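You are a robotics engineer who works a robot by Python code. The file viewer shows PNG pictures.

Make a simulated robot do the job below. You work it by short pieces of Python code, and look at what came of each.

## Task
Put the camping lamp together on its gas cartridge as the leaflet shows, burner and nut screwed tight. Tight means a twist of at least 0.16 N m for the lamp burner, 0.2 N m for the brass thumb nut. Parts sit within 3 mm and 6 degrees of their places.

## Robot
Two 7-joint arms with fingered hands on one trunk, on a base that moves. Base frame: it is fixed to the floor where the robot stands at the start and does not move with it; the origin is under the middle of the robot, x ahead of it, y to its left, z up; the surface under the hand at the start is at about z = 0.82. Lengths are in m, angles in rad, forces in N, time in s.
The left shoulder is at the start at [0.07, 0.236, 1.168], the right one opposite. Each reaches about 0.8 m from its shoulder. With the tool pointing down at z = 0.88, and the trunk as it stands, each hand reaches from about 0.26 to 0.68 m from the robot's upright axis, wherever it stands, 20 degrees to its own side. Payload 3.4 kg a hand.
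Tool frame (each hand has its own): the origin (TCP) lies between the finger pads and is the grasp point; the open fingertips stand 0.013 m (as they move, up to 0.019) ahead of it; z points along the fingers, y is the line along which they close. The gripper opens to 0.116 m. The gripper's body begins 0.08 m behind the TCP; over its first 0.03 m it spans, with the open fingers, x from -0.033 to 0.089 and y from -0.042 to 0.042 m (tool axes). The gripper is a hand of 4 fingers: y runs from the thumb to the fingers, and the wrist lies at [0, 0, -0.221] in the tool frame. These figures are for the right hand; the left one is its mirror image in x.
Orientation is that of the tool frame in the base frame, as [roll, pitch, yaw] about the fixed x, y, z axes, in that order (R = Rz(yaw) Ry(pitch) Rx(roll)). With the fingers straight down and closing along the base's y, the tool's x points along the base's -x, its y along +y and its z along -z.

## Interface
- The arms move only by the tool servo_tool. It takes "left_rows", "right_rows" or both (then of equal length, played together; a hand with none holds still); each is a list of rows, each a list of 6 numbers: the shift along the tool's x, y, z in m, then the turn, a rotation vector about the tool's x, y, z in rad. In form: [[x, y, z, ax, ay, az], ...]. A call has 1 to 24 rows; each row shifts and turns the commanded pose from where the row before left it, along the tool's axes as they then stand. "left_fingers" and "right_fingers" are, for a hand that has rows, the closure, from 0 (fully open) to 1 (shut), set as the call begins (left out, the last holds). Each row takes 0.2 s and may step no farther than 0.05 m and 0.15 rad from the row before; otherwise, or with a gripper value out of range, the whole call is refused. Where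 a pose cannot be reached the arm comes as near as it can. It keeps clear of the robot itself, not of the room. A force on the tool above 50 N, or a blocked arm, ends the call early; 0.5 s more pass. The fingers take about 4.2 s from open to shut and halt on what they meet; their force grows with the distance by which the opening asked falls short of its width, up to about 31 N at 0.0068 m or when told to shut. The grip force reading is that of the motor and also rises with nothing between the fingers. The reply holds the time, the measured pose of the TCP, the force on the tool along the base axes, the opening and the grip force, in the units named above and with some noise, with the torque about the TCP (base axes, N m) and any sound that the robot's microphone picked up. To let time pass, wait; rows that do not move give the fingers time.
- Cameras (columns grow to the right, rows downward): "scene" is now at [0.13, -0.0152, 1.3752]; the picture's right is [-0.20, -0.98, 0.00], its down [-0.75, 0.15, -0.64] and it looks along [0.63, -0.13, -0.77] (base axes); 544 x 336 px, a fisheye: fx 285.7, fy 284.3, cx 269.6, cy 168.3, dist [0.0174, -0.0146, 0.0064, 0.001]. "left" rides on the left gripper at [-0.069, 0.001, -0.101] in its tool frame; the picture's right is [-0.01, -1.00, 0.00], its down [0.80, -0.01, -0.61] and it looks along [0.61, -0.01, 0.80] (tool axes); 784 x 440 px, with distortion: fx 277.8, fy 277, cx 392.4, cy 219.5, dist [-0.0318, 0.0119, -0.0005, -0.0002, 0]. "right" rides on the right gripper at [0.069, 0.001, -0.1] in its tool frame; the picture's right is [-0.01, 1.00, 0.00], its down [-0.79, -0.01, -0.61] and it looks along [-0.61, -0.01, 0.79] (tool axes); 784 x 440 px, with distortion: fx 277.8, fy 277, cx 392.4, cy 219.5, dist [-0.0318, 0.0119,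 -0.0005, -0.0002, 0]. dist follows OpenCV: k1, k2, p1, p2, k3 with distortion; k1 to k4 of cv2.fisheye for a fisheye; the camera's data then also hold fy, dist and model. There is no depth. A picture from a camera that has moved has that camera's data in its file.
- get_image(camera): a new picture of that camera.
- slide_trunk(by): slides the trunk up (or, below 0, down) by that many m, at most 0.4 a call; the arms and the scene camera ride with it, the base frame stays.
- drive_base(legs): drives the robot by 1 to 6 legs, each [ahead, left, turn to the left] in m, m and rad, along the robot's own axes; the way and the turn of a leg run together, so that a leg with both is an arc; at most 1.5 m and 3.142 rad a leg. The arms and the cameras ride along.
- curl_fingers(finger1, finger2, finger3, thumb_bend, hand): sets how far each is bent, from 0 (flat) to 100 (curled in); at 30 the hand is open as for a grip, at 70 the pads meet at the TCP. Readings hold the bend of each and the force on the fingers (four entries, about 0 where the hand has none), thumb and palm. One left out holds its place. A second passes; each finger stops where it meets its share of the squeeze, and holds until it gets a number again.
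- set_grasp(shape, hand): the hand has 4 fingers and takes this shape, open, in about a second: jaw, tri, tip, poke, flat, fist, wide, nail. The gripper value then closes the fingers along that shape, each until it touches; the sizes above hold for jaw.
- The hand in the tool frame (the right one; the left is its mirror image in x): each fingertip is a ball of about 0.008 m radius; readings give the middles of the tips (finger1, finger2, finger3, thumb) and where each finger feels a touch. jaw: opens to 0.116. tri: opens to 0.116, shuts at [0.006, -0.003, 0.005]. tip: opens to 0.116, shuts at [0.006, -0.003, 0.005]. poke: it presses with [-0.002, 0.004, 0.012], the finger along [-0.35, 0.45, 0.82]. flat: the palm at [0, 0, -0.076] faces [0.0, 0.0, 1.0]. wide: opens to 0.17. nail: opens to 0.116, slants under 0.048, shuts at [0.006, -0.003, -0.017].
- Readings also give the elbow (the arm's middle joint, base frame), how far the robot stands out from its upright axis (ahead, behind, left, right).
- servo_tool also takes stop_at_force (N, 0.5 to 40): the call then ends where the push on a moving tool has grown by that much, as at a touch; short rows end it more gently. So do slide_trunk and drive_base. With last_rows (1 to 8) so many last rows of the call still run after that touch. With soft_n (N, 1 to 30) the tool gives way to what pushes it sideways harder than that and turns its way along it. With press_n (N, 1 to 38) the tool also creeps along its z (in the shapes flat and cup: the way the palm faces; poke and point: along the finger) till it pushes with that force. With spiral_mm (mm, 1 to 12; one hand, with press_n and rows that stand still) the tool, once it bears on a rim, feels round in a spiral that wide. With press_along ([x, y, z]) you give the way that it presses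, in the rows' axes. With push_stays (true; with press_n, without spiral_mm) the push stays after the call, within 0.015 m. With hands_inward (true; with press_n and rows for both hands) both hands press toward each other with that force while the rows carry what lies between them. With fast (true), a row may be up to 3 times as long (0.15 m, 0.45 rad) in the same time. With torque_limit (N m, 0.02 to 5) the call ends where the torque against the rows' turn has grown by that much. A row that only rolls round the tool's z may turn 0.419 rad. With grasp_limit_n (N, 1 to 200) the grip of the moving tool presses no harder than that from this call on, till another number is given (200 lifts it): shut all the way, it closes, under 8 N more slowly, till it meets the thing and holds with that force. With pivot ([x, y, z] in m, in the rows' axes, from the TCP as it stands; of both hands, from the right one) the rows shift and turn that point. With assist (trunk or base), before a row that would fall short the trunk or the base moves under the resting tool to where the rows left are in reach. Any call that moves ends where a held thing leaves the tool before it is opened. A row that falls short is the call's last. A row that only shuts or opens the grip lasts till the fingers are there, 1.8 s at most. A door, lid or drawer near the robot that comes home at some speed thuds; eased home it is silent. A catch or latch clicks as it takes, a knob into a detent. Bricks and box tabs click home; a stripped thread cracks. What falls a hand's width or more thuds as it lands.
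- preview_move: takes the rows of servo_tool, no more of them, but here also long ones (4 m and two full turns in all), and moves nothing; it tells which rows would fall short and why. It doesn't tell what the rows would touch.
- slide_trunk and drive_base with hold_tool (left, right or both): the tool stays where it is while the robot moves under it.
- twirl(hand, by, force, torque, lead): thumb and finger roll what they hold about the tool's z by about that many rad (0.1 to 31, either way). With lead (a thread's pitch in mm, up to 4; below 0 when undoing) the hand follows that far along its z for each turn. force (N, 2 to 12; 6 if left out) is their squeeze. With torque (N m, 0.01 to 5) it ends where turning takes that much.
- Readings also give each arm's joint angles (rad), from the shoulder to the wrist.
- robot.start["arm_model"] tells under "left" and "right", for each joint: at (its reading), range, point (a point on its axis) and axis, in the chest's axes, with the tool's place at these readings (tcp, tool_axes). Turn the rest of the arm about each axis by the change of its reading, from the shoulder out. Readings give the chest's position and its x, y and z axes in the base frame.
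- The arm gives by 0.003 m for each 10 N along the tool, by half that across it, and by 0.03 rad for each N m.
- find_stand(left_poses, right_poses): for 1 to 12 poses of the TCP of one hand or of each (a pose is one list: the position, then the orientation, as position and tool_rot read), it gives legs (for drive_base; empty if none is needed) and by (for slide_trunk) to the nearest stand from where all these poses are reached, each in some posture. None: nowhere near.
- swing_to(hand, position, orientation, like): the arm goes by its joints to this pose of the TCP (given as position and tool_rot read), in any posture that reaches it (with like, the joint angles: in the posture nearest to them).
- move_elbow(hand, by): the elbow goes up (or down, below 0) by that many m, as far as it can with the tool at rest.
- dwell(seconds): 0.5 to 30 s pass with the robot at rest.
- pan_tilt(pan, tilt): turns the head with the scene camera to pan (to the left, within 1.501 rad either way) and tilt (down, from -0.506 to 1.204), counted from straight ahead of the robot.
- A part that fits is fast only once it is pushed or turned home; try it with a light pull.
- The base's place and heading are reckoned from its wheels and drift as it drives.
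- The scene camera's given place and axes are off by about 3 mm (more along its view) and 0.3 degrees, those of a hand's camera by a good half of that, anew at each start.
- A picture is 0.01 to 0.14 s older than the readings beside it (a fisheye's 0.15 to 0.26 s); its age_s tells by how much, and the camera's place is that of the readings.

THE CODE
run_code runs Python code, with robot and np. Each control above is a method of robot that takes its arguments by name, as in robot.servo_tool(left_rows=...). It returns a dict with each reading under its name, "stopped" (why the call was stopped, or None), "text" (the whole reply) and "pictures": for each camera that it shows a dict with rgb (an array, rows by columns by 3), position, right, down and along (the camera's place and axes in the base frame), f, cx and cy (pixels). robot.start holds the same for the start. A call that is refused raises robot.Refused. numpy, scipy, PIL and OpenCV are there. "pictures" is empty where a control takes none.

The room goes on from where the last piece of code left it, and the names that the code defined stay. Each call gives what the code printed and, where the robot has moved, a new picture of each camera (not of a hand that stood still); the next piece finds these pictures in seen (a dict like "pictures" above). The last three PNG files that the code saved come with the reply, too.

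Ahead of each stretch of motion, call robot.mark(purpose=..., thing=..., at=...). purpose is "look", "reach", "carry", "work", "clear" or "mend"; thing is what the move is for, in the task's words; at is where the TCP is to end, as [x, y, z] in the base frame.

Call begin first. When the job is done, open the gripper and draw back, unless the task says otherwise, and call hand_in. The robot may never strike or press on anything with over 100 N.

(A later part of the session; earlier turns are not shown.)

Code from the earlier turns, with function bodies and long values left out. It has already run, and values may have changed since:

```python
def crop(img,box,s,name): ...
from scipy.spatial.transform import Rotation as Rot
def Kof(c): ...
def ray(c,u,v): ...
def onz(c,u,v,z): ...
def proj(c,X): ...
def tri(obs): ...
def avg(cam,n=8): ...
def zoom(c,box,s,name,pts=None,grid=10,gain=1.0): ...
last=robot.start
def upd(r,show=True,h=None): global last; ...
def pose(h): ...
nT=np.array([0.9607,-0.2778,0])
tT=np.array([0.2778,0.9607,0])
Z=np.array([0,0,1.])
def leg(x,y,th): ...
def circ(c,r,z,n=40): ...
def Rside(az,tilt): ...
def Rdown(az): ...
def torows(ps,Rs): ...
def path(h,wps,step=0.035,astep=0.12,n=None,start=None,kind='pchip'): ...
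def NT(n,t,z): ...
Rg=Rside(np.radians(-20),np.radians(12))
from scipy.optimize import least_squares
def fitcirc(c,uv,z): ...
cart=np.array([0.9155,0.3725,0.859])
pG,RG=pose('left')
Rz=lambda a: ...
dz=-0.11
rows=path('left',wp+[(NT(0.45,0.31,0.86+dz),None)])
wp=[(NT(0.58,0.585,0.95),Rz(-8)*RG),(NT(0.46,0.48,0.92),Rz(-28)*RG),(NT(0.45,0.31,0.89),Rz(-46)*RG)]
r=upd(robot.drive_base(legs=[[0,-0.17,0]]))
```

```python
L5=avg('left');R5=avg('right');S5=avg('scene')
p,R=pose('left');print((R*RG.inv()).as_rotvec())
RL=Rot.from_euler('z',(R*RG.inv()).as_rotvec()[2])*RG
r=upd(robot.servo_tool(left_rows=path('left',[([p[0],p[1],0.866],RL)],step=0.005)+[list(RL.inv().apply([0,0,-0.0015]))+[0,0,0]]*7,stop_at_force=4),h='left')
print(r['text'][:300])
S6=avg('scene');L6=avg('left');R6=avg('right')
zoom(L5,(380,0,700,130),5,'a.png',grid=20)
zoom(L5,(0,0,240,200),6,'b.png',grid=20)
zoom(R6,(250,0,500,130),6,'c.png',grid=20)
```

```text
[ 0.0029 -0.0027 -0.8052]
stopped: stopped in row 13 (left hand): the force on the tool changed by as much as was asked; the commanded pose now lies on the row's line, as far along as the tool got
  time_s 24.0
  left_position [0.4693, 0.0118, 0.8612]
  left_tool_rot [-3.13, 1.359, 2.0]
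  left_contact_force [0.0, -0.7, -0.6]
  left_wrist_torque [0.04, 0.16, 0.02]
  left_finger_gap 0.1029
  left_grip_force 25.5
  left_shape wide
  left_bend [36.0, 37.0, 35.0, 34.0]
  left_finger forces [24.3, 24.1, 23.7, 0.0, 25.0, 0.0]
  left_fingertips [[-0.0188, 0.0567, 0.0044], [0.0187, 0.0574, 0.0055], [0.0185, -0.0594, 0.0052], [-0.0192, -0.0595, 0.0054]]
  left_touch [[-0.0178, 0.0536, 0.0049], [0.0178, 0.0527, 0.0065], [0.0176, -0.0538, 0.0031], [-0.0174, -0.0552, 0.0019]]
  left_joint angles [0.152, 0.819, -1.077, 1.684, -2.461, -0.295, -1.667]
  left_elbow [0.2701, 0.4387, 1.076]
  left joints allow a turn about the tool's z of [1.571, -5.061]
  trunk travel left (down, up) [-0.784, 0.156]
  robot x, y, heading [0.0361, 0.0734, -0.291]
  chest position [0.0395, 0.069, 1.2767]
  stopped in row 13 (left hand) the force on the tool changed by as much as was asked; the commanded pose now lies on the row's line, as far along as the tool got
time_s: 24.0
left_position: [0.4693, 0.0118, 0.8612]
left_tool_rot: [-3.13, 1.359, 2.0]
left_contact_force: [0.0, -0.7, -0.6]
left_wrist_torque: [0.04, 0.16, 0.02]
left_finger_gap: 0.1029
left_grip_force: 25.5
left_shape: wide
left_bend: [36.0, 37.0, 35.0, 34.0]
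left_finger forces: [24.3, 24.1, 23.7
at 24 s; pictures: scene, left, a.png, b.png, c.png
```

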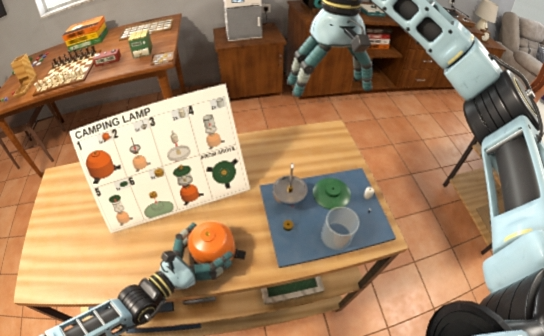

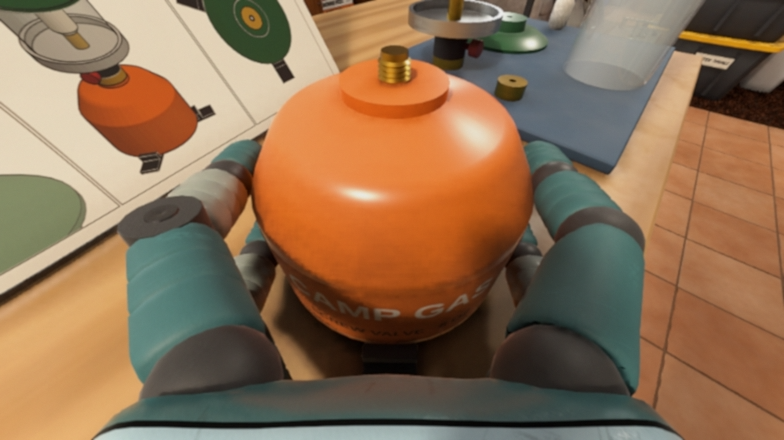

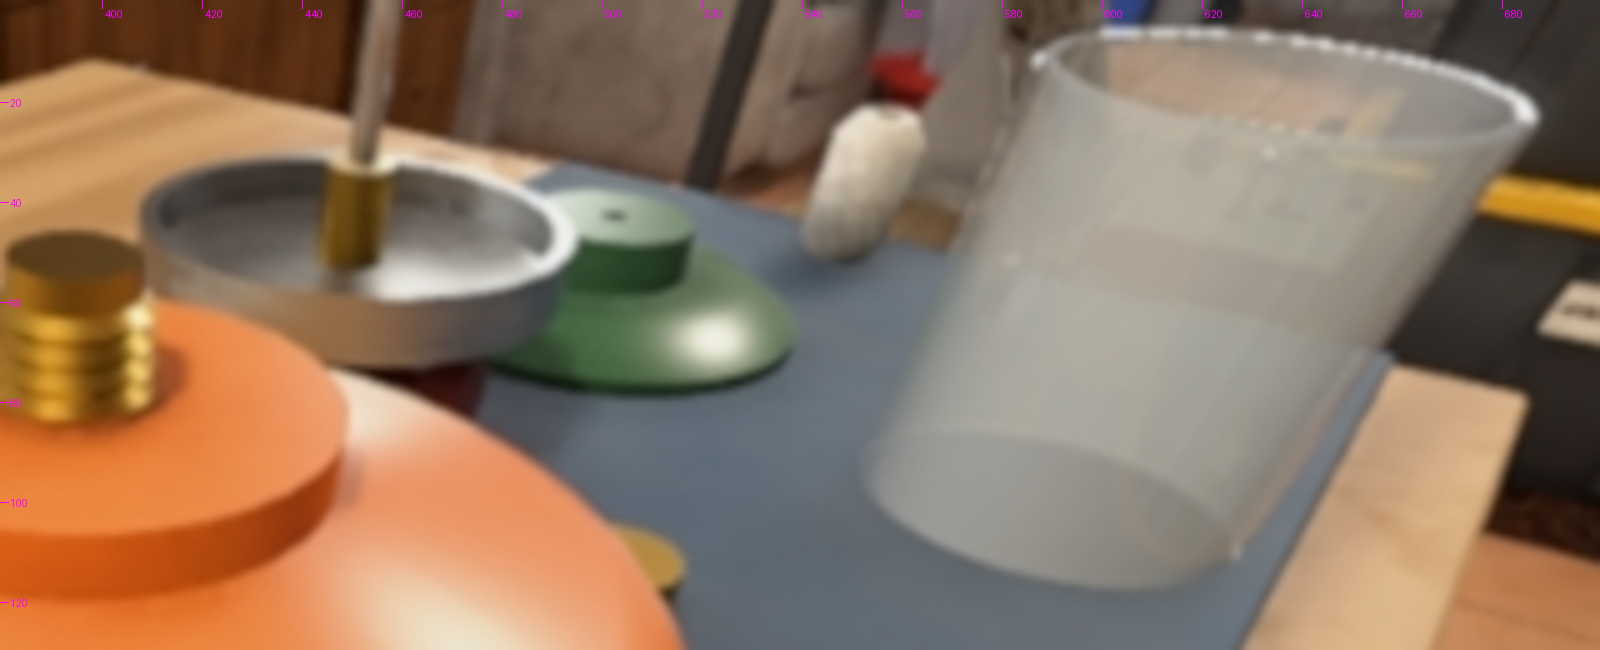

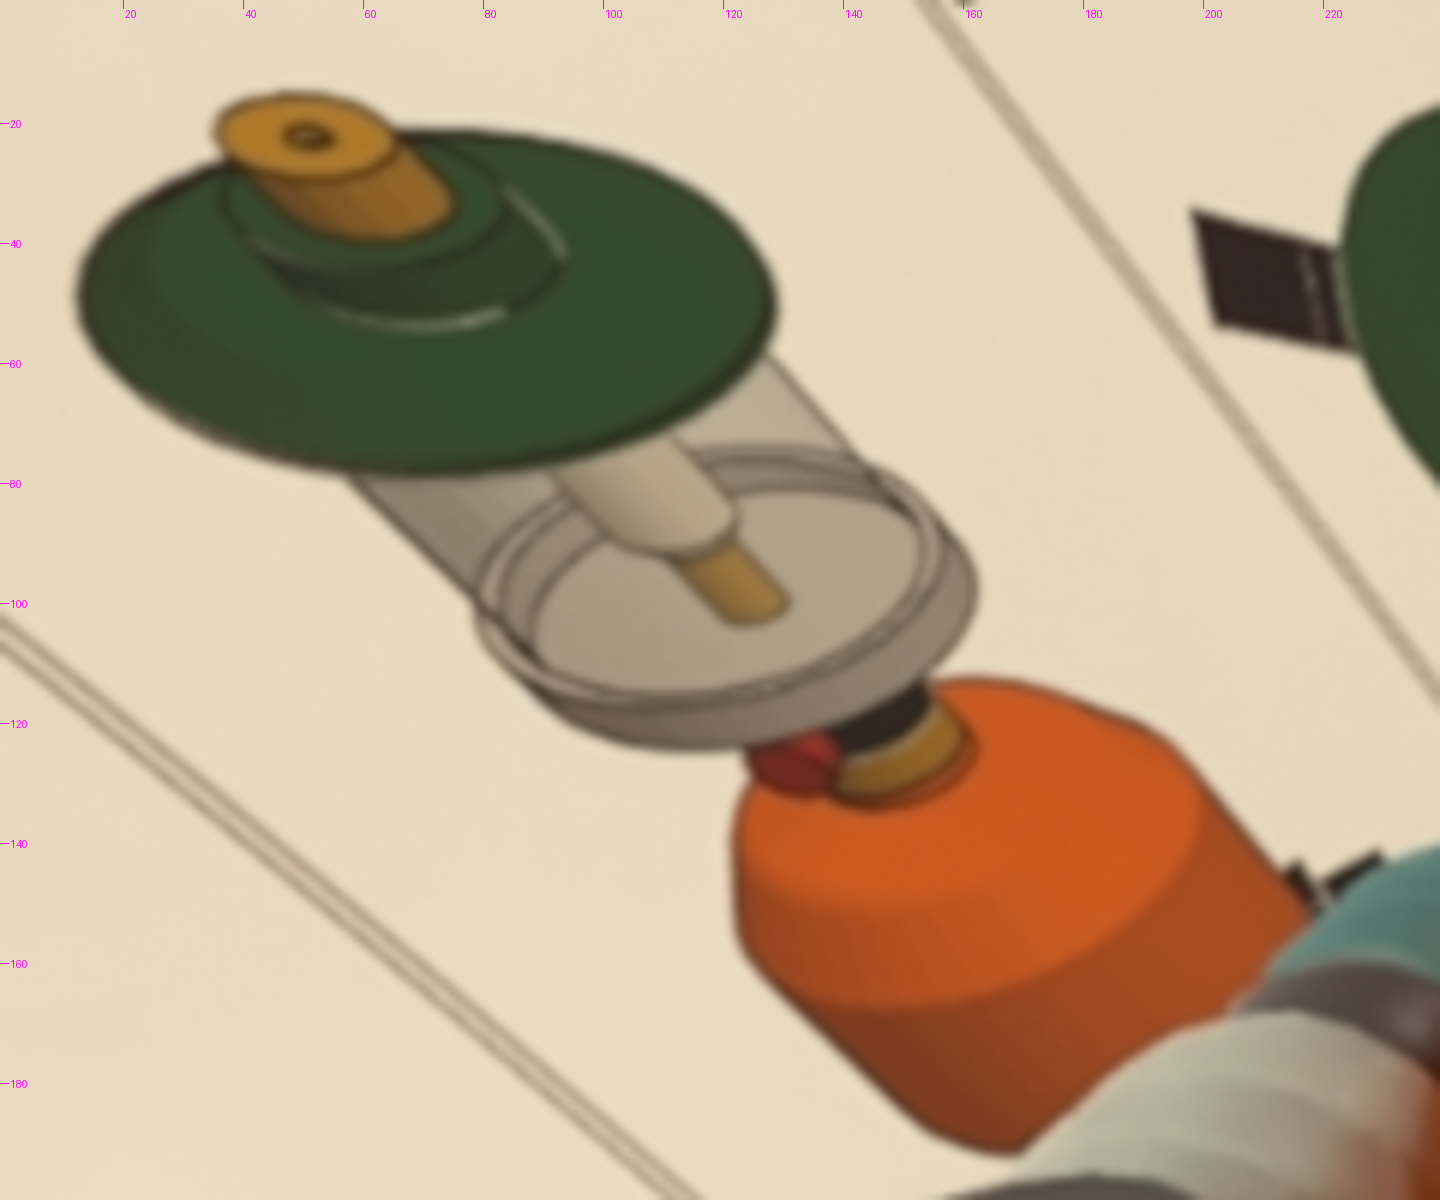

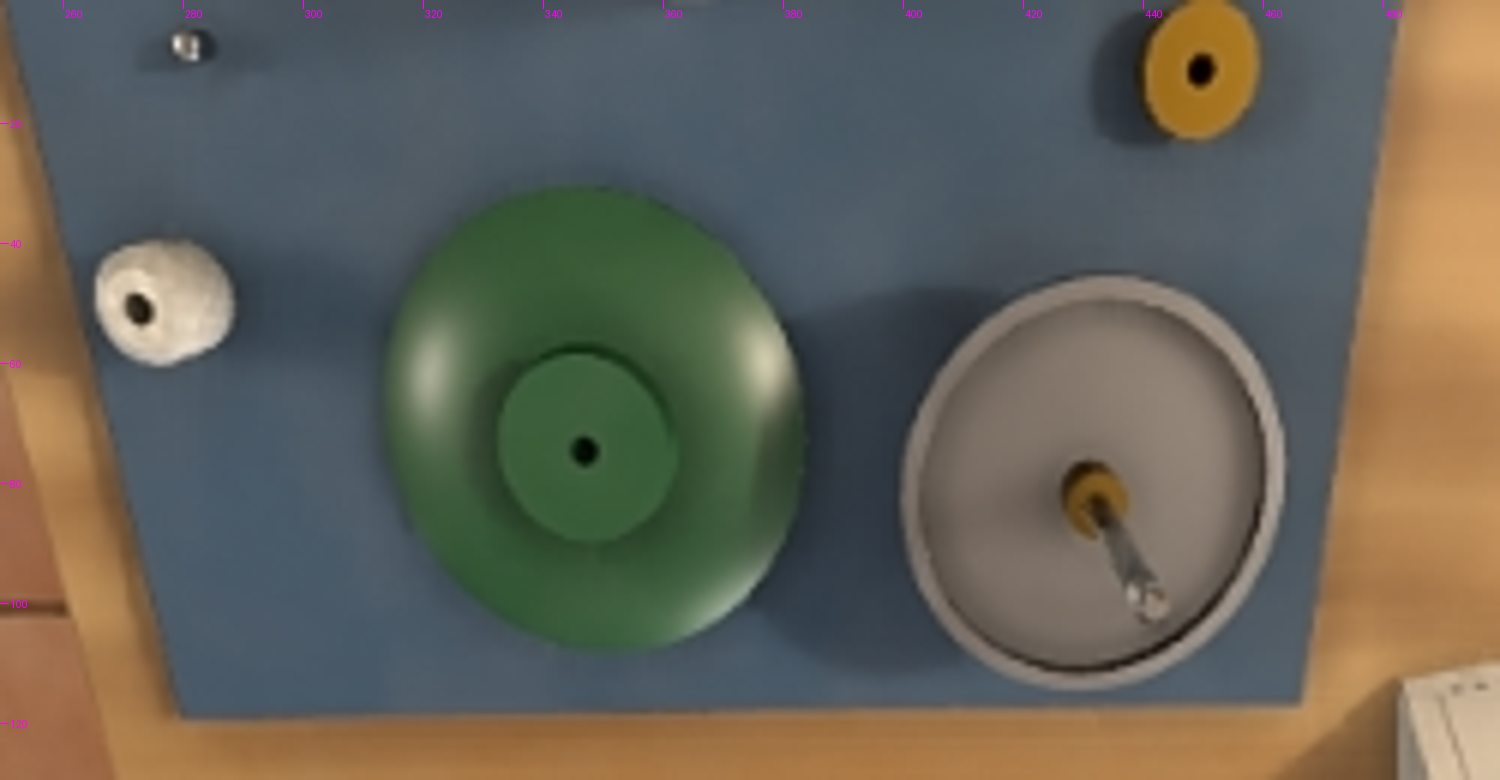

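```python
zoom(L6,(370,0,620,130),6,'a.png',grid=20)
zoom(S6,(255,150,395,270),10,'b.png')
zoom(S6,(150,205,260,300),10,'c.png')
print('tube',tri([(L5,452.3,32.3),(R6,432,83)]))
print('hood',tri([(L5,502.3,42.6),(R6,346.9,74.6)]))
print('mantle',tri([(L5,557.5,22),(R6,272.6,51)]))
print('nut',tri([(L6,512,81.5),(R6,449.6,11.1)]))
print('matFR',tri([(L5,492,32),(R6,279.5,119.3)]))
for i in range(4): print(robot.get_image(camera='right')['pictures']['right']['position'])
```

```text
tube (array([ 0.5112, -0.2344,  0.8907]), [np.float64(0.0005123189873413033), np.float64(0.0005123189873413657)])
hood (array([ 0.4702, -0.3496,  0.8561]), [np.float64(0.0004262331591342377), np.float64(0.00042623315913428136)])
mantle (array([ 0.4102, -0.4338,  0.8679]), [np.float64(0.0003374683666112557), np.float64(0.00033746836661134106)])
nut (array([ 0.4402, -0.1885,  0.8423]), [np.float64(0.0003730732059643631), np.float64(0.000373073205964431)])
matFR (array([ 0.5031, -0.4918,  0.8299]), [np.float64(0.0009032031925561061), np.float64(0.0009032031925560154)])
[ 0.4181 -0.2636  1.3104]
[ 0.4181 -0.2636  1.3104]
[ 0.4181 -0.2636  1.3104]
[ 0.4181 -0.2636  1.3104]
at 24 s; pictures: a.png, b.png, c.png
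```

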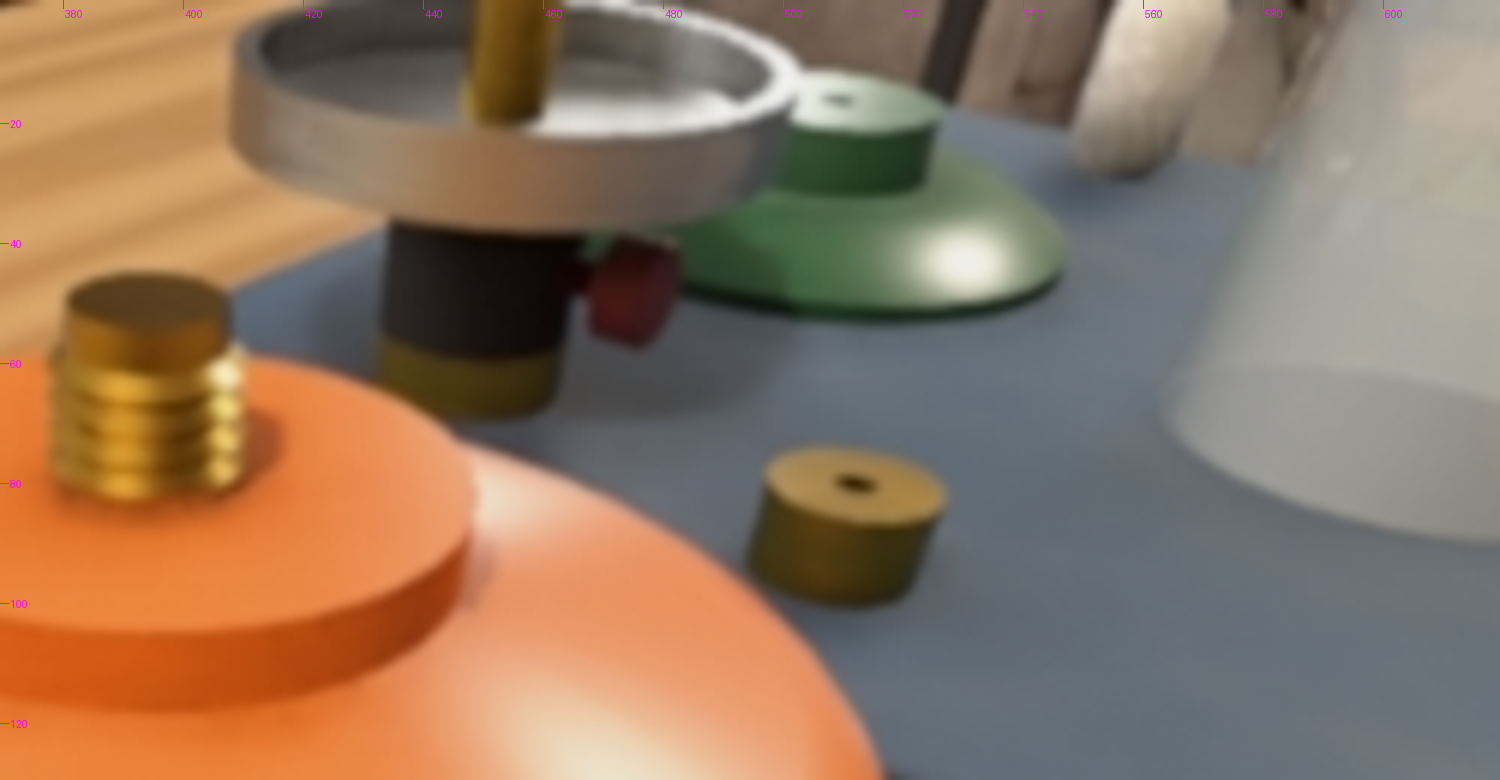

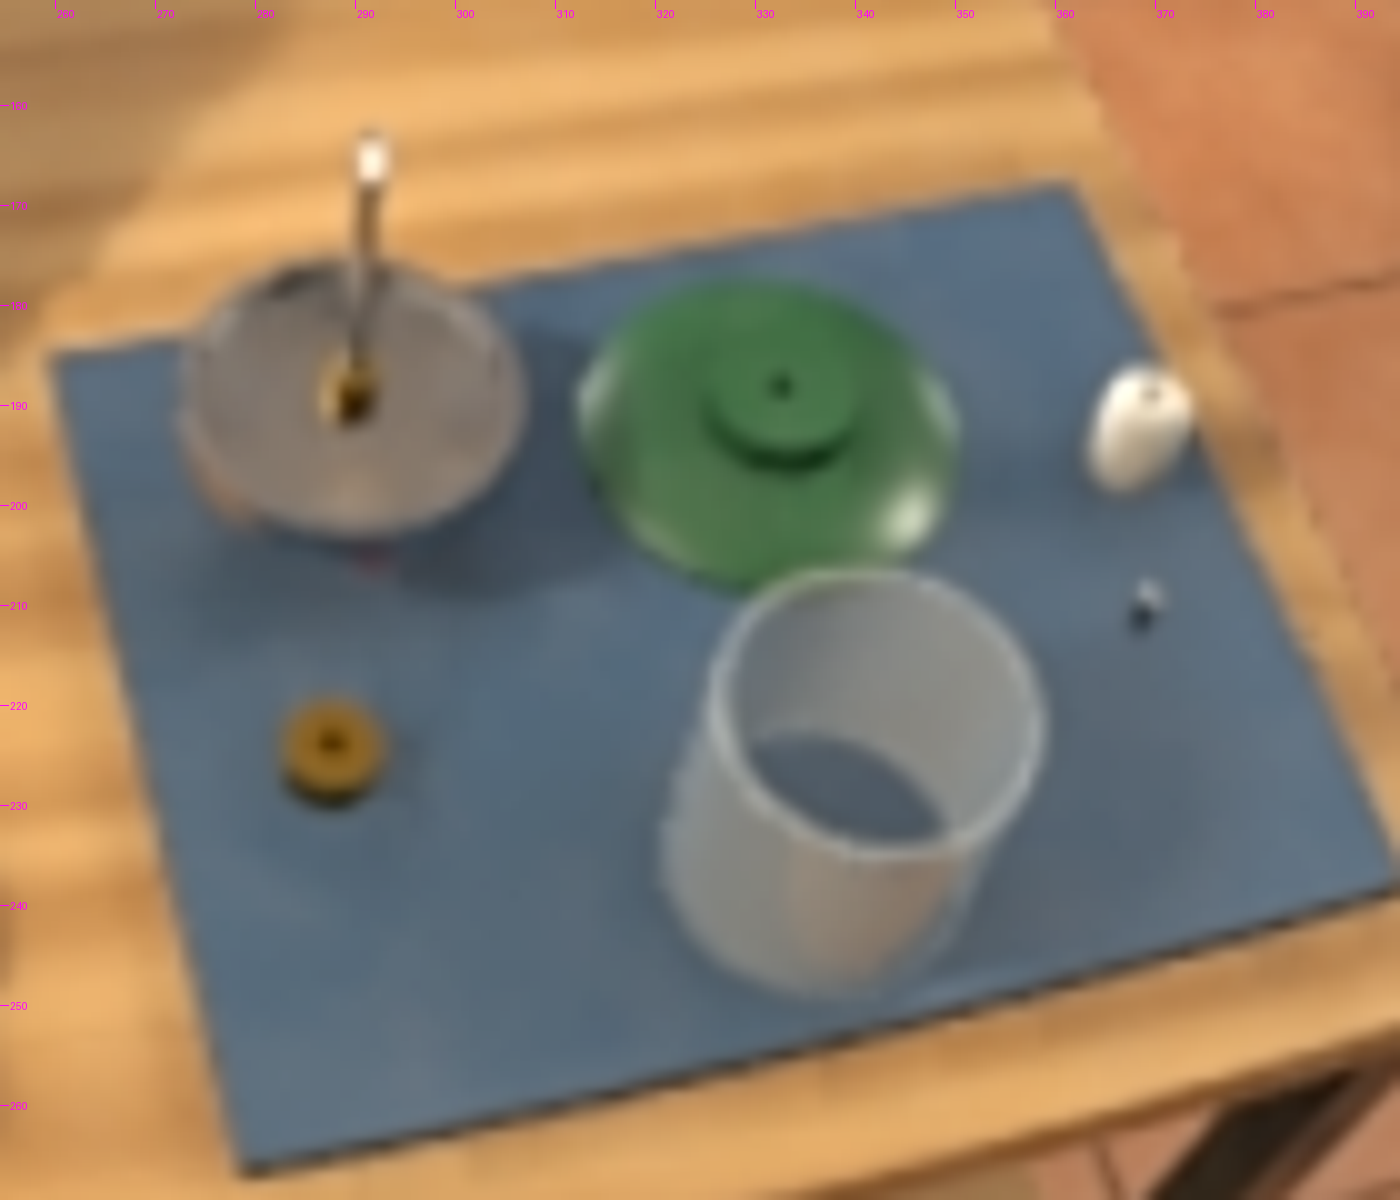

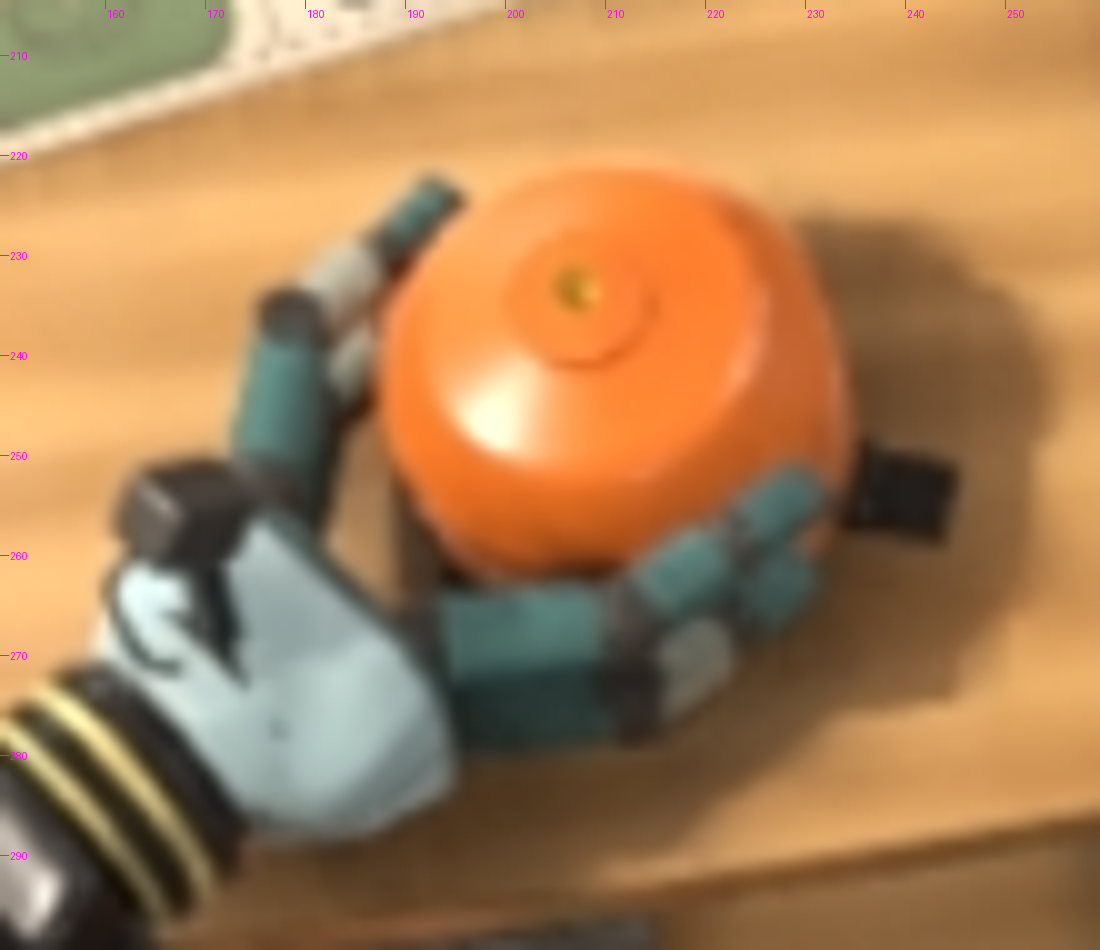

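```python
print('rod tip',tri([(S6,291.8,163.5),(R6,441.3,100.3)]),'tube',tri([(S6,289.7,187.3),(R6,432,83)]),'nut',tri([(S6,287.8,223.8),(R6,449.6,11.1)]))
CAL={'left':[],'right':[]}
def camR(c): return Rot.from_matrix(np.stack([c['right'],c['down'],c['along']],1))
def addcal(h,r,c):
    R=Rot.from_euler('xyz',r[h+'_tool_rot']);CAL[h].append((R.inv().apply(c['position']-np.array(r[h+'_position'])),R.inv()*camR(c)))
for h in CAL: addcal(h,robot.start,robot.start['pictures'][h])
addcal('left',last,L6);addcal('right',last,R6)
for h in CAL: print(h,[(a,b.as_rotvec()) for a,b in CAL[h]])
def tcpof(h,c):
    t=np.mean([a for a,b in CAL[h]],0);Q=Rot.concatenate([b for a,b in CAL[h]]).mean()
    R=camR(c)*Q.inv();return c['position']-R.apply(t),R
def go(f,h='right',**kw):
    r=upd(f(**kw),False)
    for hh in CAL: addcal(hh,r,robot.get_image(camera=hh)['pictures'][hh])
    print('t',r['time_s'],'stopped:',r['stopped'])
    skip=('shape','bend','elbow')
    print('  '+'; '.join(f'{k} {v}' for k,v in r.items() if k.startswith(h) and not k.endswith(skip)))
    ex={k:v for k,v in r.items() if k not in robot.start and not k.startswith(('left','right','stopped'))}
    if ex: print('  extra',ex)
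    return r
bur=np.array([0.5112,-0.2344,0])
robot.mark(purpose='reach',thing='lamp burner',at=[0.511,-0.234,0.93])
r=go(robot.set_grasp,shape='tip',hand='right')
Rb=Rdown(np.radians(60));PIN=np.array([0.006,-0.003,0.005])
rows=path('right',[(bur+1.01*Z-Rb.apply(PIN),Rb)]);print(len(rows),robot.preview_move(right_rows=rows)['text'])
```

```text
rod tip (array([ 0.5124, -0.2336,  0.9846]), [np.float64(0.002242278231331098), np.float64(0.002242278231331121)]) tube (array([ 0.512 , -0.2334,  0.8917]), [np.float64(0.0018904221157041107), np.float64(0.0018904221157041178)]) nut (array([ 0.4408, -0.1884,  0.8495]), [np.float64(0.0018056305294841498), np.float64(0.0018056305294840524)])
left [(array([-0.0676, -0.0006, -0.0974]), array([-0.5076,  0.5142, -1.518 ])), (array([-0.0681, -0.0007, -0.0987]), array([-0.5134,  0.5147, -1.5184]))]
right [(array([ 0.0687, -0.001 , -0.1001]), array([-0.5081, -0.5133,  1.516 ])), (array([ 0.0688,  0.0005, -0.101 ]), array([-0.5105, -0.5107,  1.5181]))]
t 24.9 stopped: None
  right_position [0.4832, -0.2841, 1.2094]; right_tool_rot [-3.14, -0.002, 2.848]; right_contact_force [0.3, 0.0, 0.3]; right_wrist_torque [0.0, 0.02, -0.03]; right_finger_gap 0.1159; right_grip_force 0.1; right_finger forces [0.0, 0.0, 0.1, 0.1, 0.0, 0.0]; right_fingertips [[0.0187, 0.0659, 0.005], [-0.0192, 0.0661, 0.0053], [-0.0193, -0.0664, 0.0051], [0.0188, -0.0649, 0.0058]]; right_joint angles [1.63, 0.63, -1.164, 1.377, -1.611, 2.012, 2.318]
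14 every row is in reach
right fingertips at the last pose, as now bent (base frame): [[0.444, -0.21, 1.01], [0.463, -0.177, 1.01], [0.577, -0.243, 1.01], [0.558, -0.276, 1.01]]
at 25 s; pictures: scene
```

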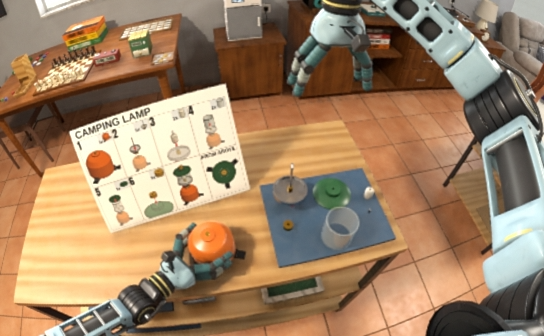

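```python
lrows=[list(RL.inv().apply([0,0,-0.0012/len(rows)]))+[0,0,0]]*len(rows)
r=go(robot.servo_tool,right_rows=rows,left_rows=lrows,right_fingers=0.72)
print(r['left_position'],r['left_contact_force'],r['left_wrist_torque'])
R7=avg('right');L7=avg('left');S7=avg('scene')
p,R=tcpof('right',R7);print(p,R.as_euler('xyz'))
tips=p+R.apply(last['right_fingertips'])
zoom(R7,(220,0,580,260),4,'a.png',proj(R7,np.vstack([tips]+[bur+z*Z for z in (0.878,0.891,0.98)])),grid=20)
```

```text
t 29.3 stopped: None
  right_position [0.5093, -0.2263, 1.014]; right_tool_rot [3.139, 0.0, -2.093]; right_contact_force [-0.2, 0.5, 0.4]; right_wrist_torque [-0.01, 0.01, 0.01]; right_finger_gap 0.0317; right_grip_force 0.0; right_finger forces [0.0, 0.1, 0.0, 0.1, 0.0, 0.0]; right_fingertips [[0.0193, 0.0244, 0.0054], [-0.0193, 0.024, 0.0045], [-0.0182, -0.024, 0.0051], [0.0189, -0.0236, 0.0049]]; right_joint angles [1.449, 0.562, -1.517, 1.421, -1.672, 1.543, 1.084]; right joints allow a turn about the tool's z of [1.92, -4.014]
[0.4697, 0.0123, 0.8611] [3.2, -1.7, 1.3] [0.04, 0.12, 0.03]
[ 0.5092 -0.226   1.0154] [ 3.139  -0.0006 -2.0947]
at 29 s; pictures: scene, right, a.png
```

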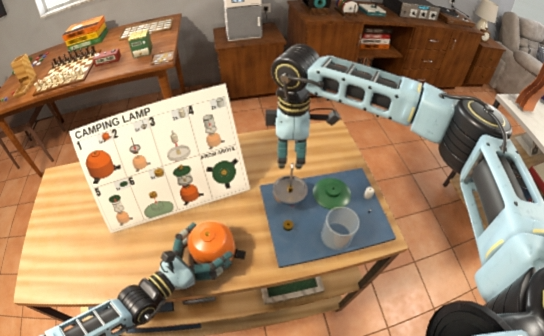

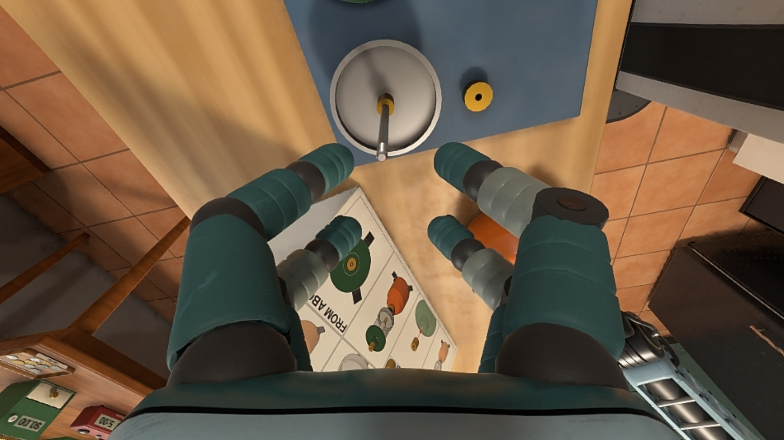

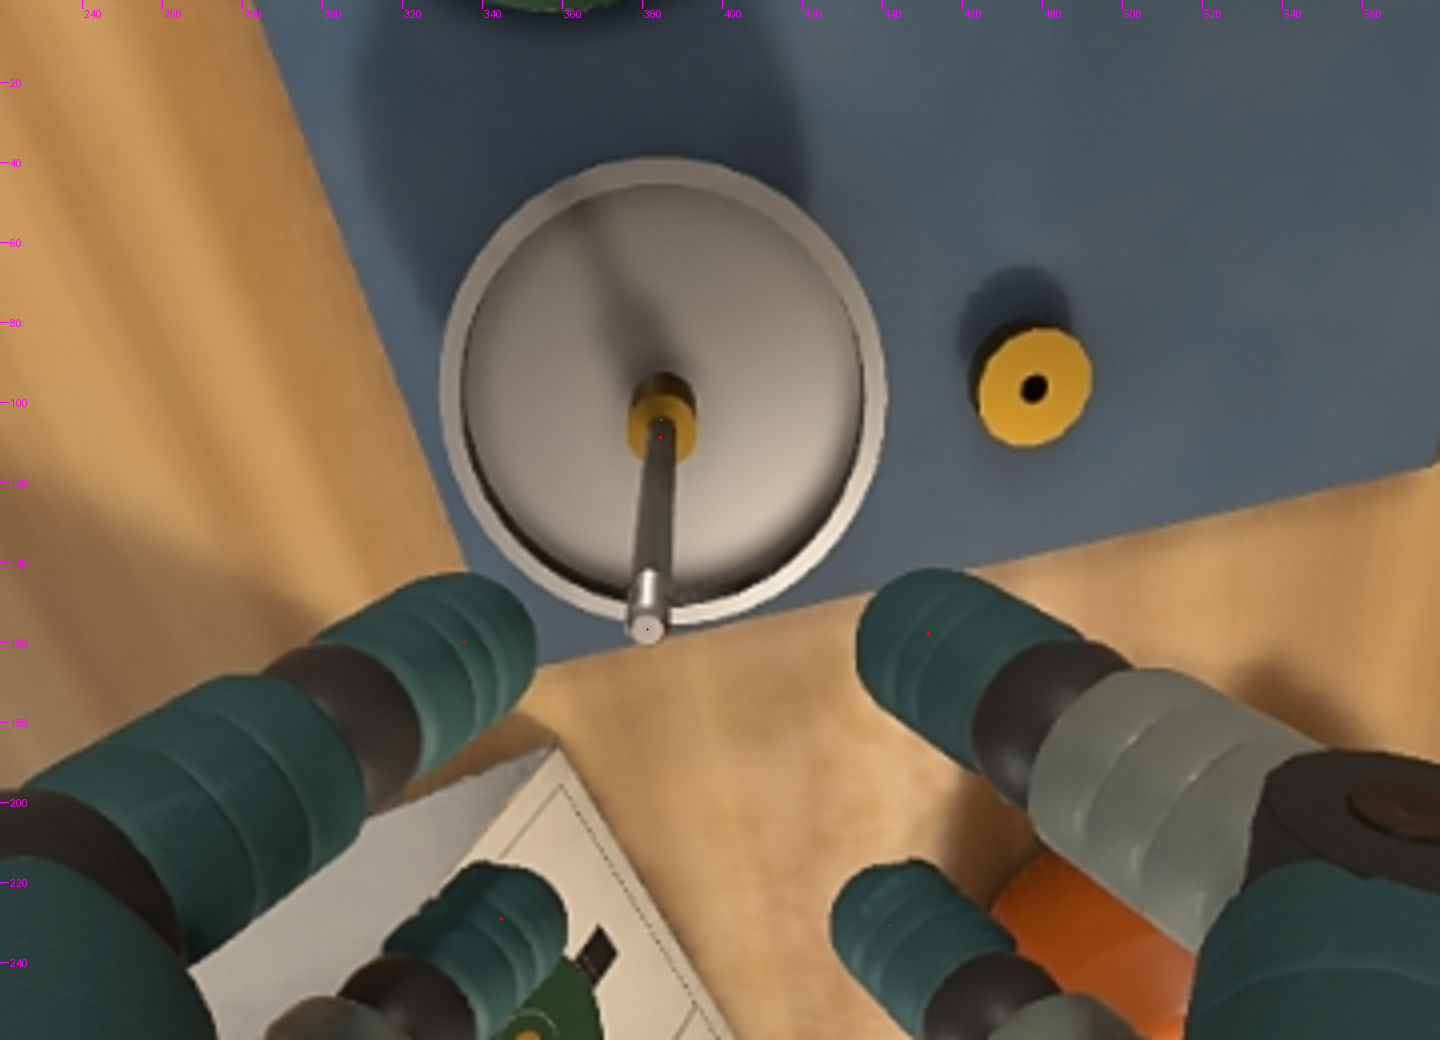

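```python
from scipy.ndimage import map_coordinates,gaussian_filter1d
def edgefit(c,ctr,r,z,w=0.002,arcs=None,n=120,it=2,mask=None):
    img=c['rgb'].astype(float);ctr=np.array(ctr[:2],float)
    for k in range(it):
        Q=[]
        for a in np.linspace(0,2*np.pi,n,endpoint=False):
            if arcs and not any((np.degrees(a)-lo)%360<=(hi-lo) for lo,hi in arcs): continue
            rr=r+np.linspace(-w,w,61);X=np.c_[ctr[0]+rr*np.cos(a),ctr[1]+rr*np.sin(a),z+0*rr];uv=proj(c,X)
            if uv.min()<1 or uv[:,0].max()>img.shape[1]-2 or uv[:,1].max()>img.shape[0]-2: continue
            if mask and not mask(*uv[30]): continue
            pr=np.stack([map_coordinates(img[...,j],[uv[:,1],uv[:,0]],order=1) for j in range(3)],1)
            sg=max(1,0.6/np.linalg.norm(uv[1]-uv[0]))
            g=np.linalg.norm(gaussian_filter1d(pr,sg,axis=0,order=1,mode='nearest'),axis=1);i=g.argmax()
            if 2<i<58: Q.append(X[i,:2])
        Q=np.array(Q);f=lambda s:np.linalg.norm(Q-s[:2],axis=1)-s[2]
        s=least_squares(lambda s:f(s)*1000,[*ctr,r],loss='cauchy',f_scale=0.2,x_scale=0.001).x;ctr,r=s[:2],s[2];w=max(w*0.6,0.001)
    return np.r_[ctr,z],r,np.median(abs(f(s))),int((abs(f(s))<0.0004).sum())
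for z in (0.874,0.878,0.882):
    c7=fitcirc(R7,[(329.5,96),(441,96),(385,38.5),(388,155.5)],z);c6=fitcirc(R6,[(399.7,82),(463.5,78),(433,45.3),(429,114.5)],z)
    print(edgefit(R7,c7[0],c7[1],z),edgefit(R6,c6[0],c6[1],z))
print('tube',tri([(L5,452.3,32.3),(R7,384.8,106.3)]),onz(R7,384.8,106.3,0.891))
print('nut',tri([(L6,512,80),(R7,478,96.3)]))
for z in (0.978,0.982,0.986):print(onz(R7,381.2,156.6,z))
```

```text
(array([ 0.5113, -0.2336,  0.874 ]), np.float64(0.04654077860770864), np.float64(7.458776921012711e-05), 116) (array([ 0.5134, -0.2337,  0.874 ]), np.float64(0.04579366523369834), np.float64(9.011509020990377e-05), 120)
(array([ 0.5107, -0.2345,  0.878 ]), np.float64(0.04577326482033531), np.float64(7.306752904632022e-05), 116) (array([ 0.5125, -0.234 ,  0.878 ]), np.float64(0.045373789222229656), np.float64(8.796953148780887e-05), 120)
(array([ 0.5101, -0.2353,  0.882 ]), np.float64(0.04500723443143545), np.float64(7.246164927825552e-05), 116) (array([ 0.5116, -0.2343,  0.882 ]), np.float64(0.04495430745755432), np.float64(8.786085919662914e-05), 120)
tube (array([ 0.511 , -0.2356,  0.8903]), [np.float64(0.000995507730621425), np.float64(0.00099550773062166)]) [ 0.5099 -0.236   0.891 ]
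nut (array([ 0.4394, -0.1894,  0.8434]), [np.float64(0.0015696729614500594), np.float64(0.001569672961450192)])
[ 0.5117 -0.2338  0.978 ]
[ 0.5106 -0.2353  0.982 ]
[ 0.5096 -0.2368  0.986 ]
at 29 s; pictures: none, as the robot has not moved
```

```python
PIN=np.array([0.019,0,0.005])
def now(h): return tcpof(h,robot.get_image(camera=h)['pictures'][h])
pose=now
bur=np.array([0.5102,-0.2353,0])
r=go(robot.servo_tool,right_rows=path('right',[(bur+0.985*Z-Rb.apply(PIN),Rb),(bur+0.928*Z-Rb.apply(PIN),Rb)],step=0.018),right_fingers=0.86)
R8=avg('right');p,R=tcpof('right',R8);print(p+R.apply(PIN),R.as_euler('xyz'))
for z in (0.876,0.879,0.882):
    print(edgefit(R7,bur,0.0452,z),edgefit(R8,bur,0.0452,z,w=0.003,mask=lambda u,v:v<135 or (v>190 and 370<u<415)))
zoom(R8,(240,0,540,260),5,'a.png',proj(R8,np.vstack([p+R.apply(last['right_fingertips'])]+[bur+z*Z for z in (0.891,0.928,0.983)])),grid=20)
```

```text
t 31.3 stopped: None
  right_position [0.5214, -0.2183, 0.9344]; right_tool_rot [-3.14, -0.003, -2.091]; right_contact_force [-0.4, 0.4, 0.6]; right_wrist_torque [-0.04, 0.0, 0.0]; right_finger_gap 0.0157; right_grip_force 0.1; right_finger forces [0.0, 0.1, 0.0, 0.1, 0.0, 0.0]; right_fingertips [[0.0189, 0.0162, 0.0046], [-0.0194, 0.0159, 0.0054], [-0.019, -0.0155, 0.0044], [0.0186, -0.0149, 0.0052]]; right_joint angles [1.325, 0.471, -1.574, 1.271, -1.752, 1.395, 1.044]; right joints allow a turn about the tool's z of [1.92, -4.014]
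[ 0.5103 -0.2347  0.9294] [-3.1395  0.001  -2.0926]
(array([ 0.511 , -0.2341,  0.876 ]), np.float64(0.04615078753119981), np.float64(6.715437086286802e-05), 116) (array([ 0.51  , -0.2331,  0.876 ]), np.float64(0.046530583375250394), np.float64(4.368631816576915e-05), 67)
(array([ 0.5105, -0.2347,  0.879 ]), np.float64(0.04558042627496969), np.float64(6.985911789204532e-05), 116) (array([ 0.5096, -0.234 ,  0.879 ]), np.float64(0.04565914744692124), np.float64(3.6557251471322494e-05), 67)
(array([ 0.5101, -0.2353,  0.882 ]), np.float64(0.04500387013209012), np.float64(7.205688144266281e-05), 116) (array([ 0.5091, -0.2348,  0.882 ]), np.float64(0.044787405250599856), np.float64(3.591500226284017e-05), 70)
at 31 s; pictures: scene, right, a.png
```

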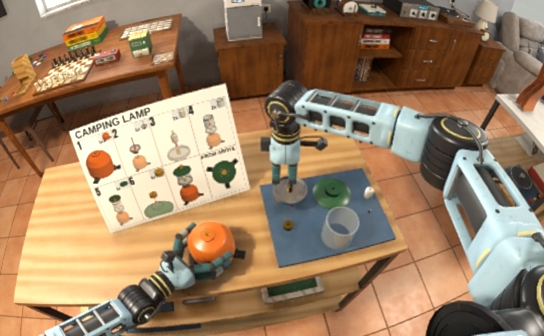

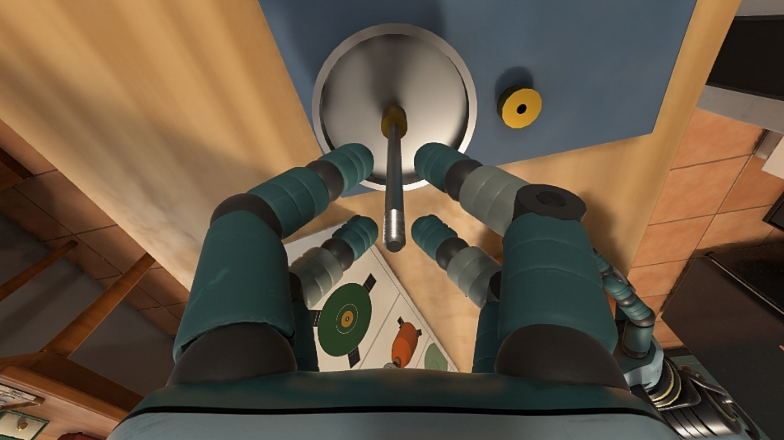

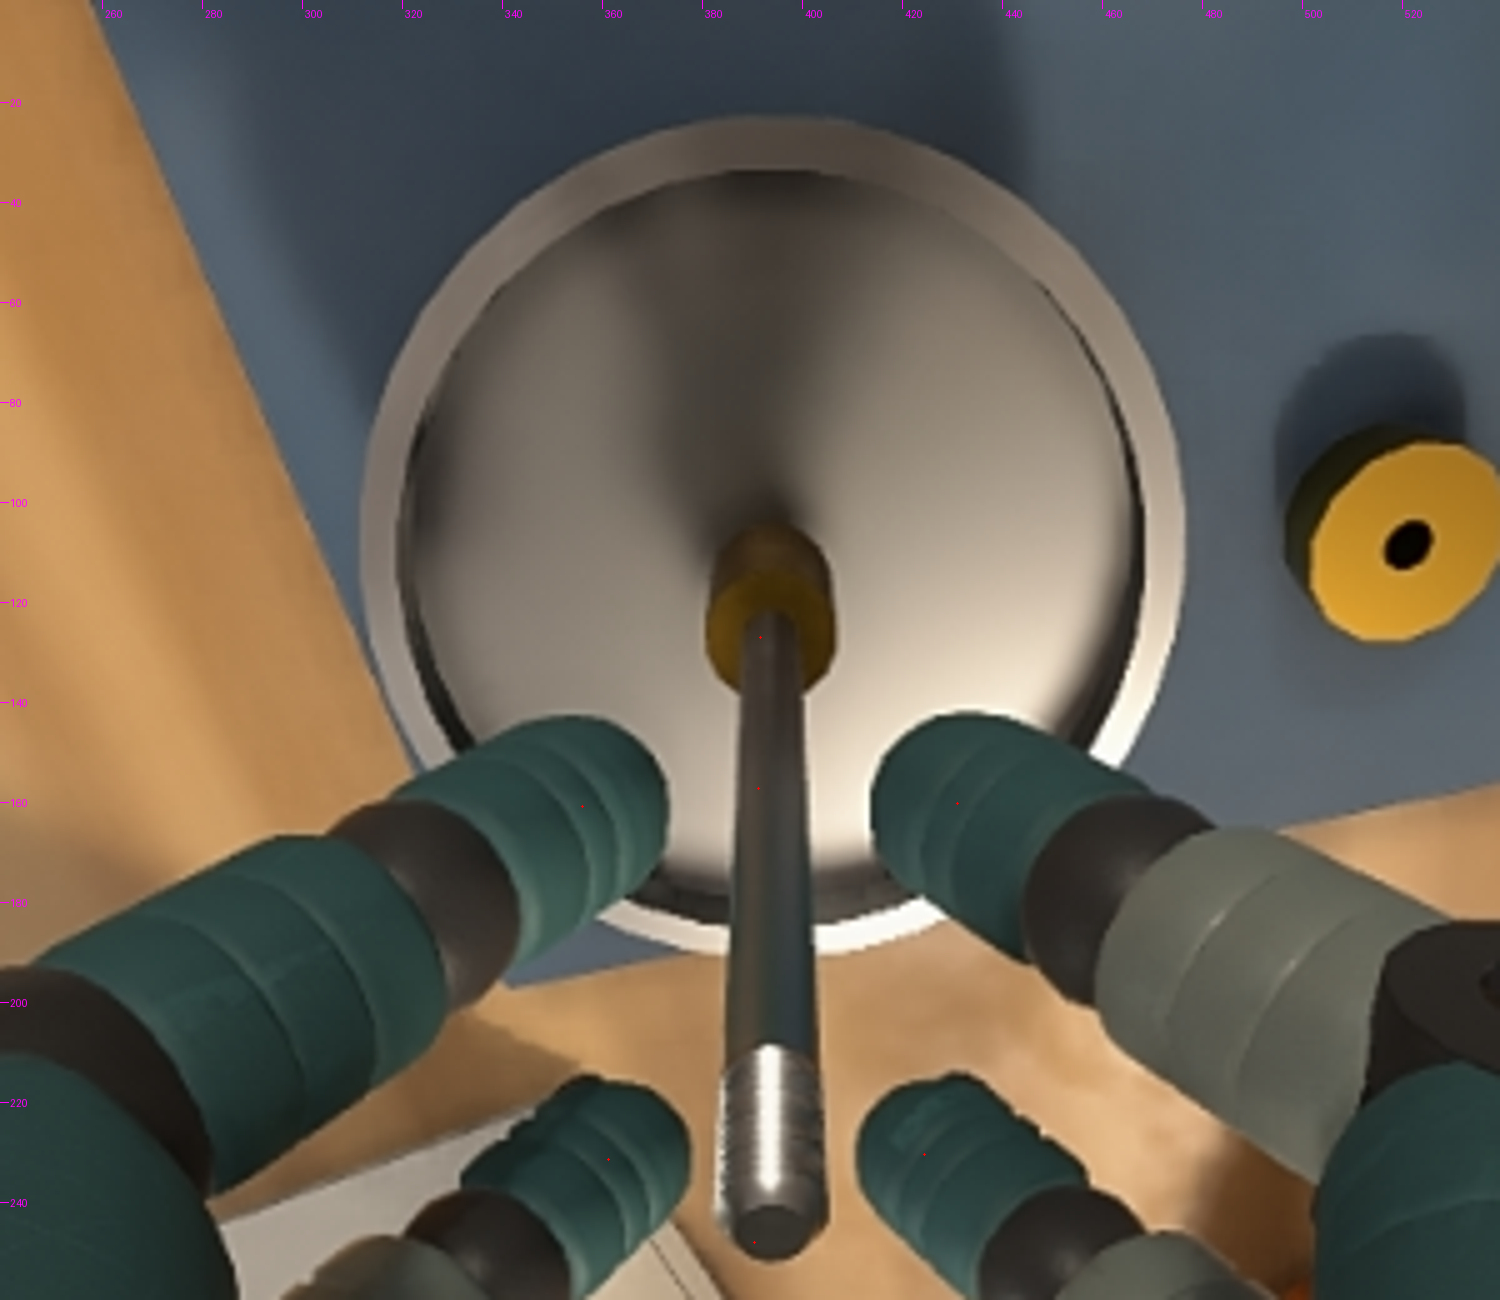

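```python
r=go(robot.servo_tool,right_rows=[[0]*6],right_fingers=1,grasp_limit_n=16)
R9=avg('right')
zoom(R9,(240,0,540,260),4,'a.png',grid=20)
print(edgefit(R9,bur,0.0452,0.881,w=0.003,mask=lambda u,v:v<135))
```

```text
t 33.0 stopped: None
  right_position [0.521, -0.2178, 0.9339]; right_tool_rot [-3.14, -0.001, -2.091]; right_contact_force [0.1, 0.1, -1.1]; right_mean force [-0.08, -0.03, 0.22]; right_wrist_torque [0.01, -0.02, 0.01]; right_finger_gap 0.0006; right_grip_force 6.8; right_finger forces [9.5, 0.0, 0.0, 0.0, 9.6, 0.0]; right_fingertips [[0.0193, 0.0084, 0.0043], [-0.019, 0.0052, 0.0029], [-0.0191, -0.0049, 0.0038], [0.0189, -0.0081, 0.0039]]; right_touch [[0.0204, 0.0025, 0.0037], None, None, [0.0205, -0.002, 0.0041]]; right_joint angles [1.323, 0.473, -1.574, 1.274, -1.752, 1.393, 1.045]; right joints allow a turn about the tool's z of [1.92, -4.014]
(array([ 0.5107, -0.2355,  0.881 ]), np.float64(0.045107960254124765), np.float64(5.2996329233598316e-05), 67)
at 33 s; pictures: scene, right, a.png
```

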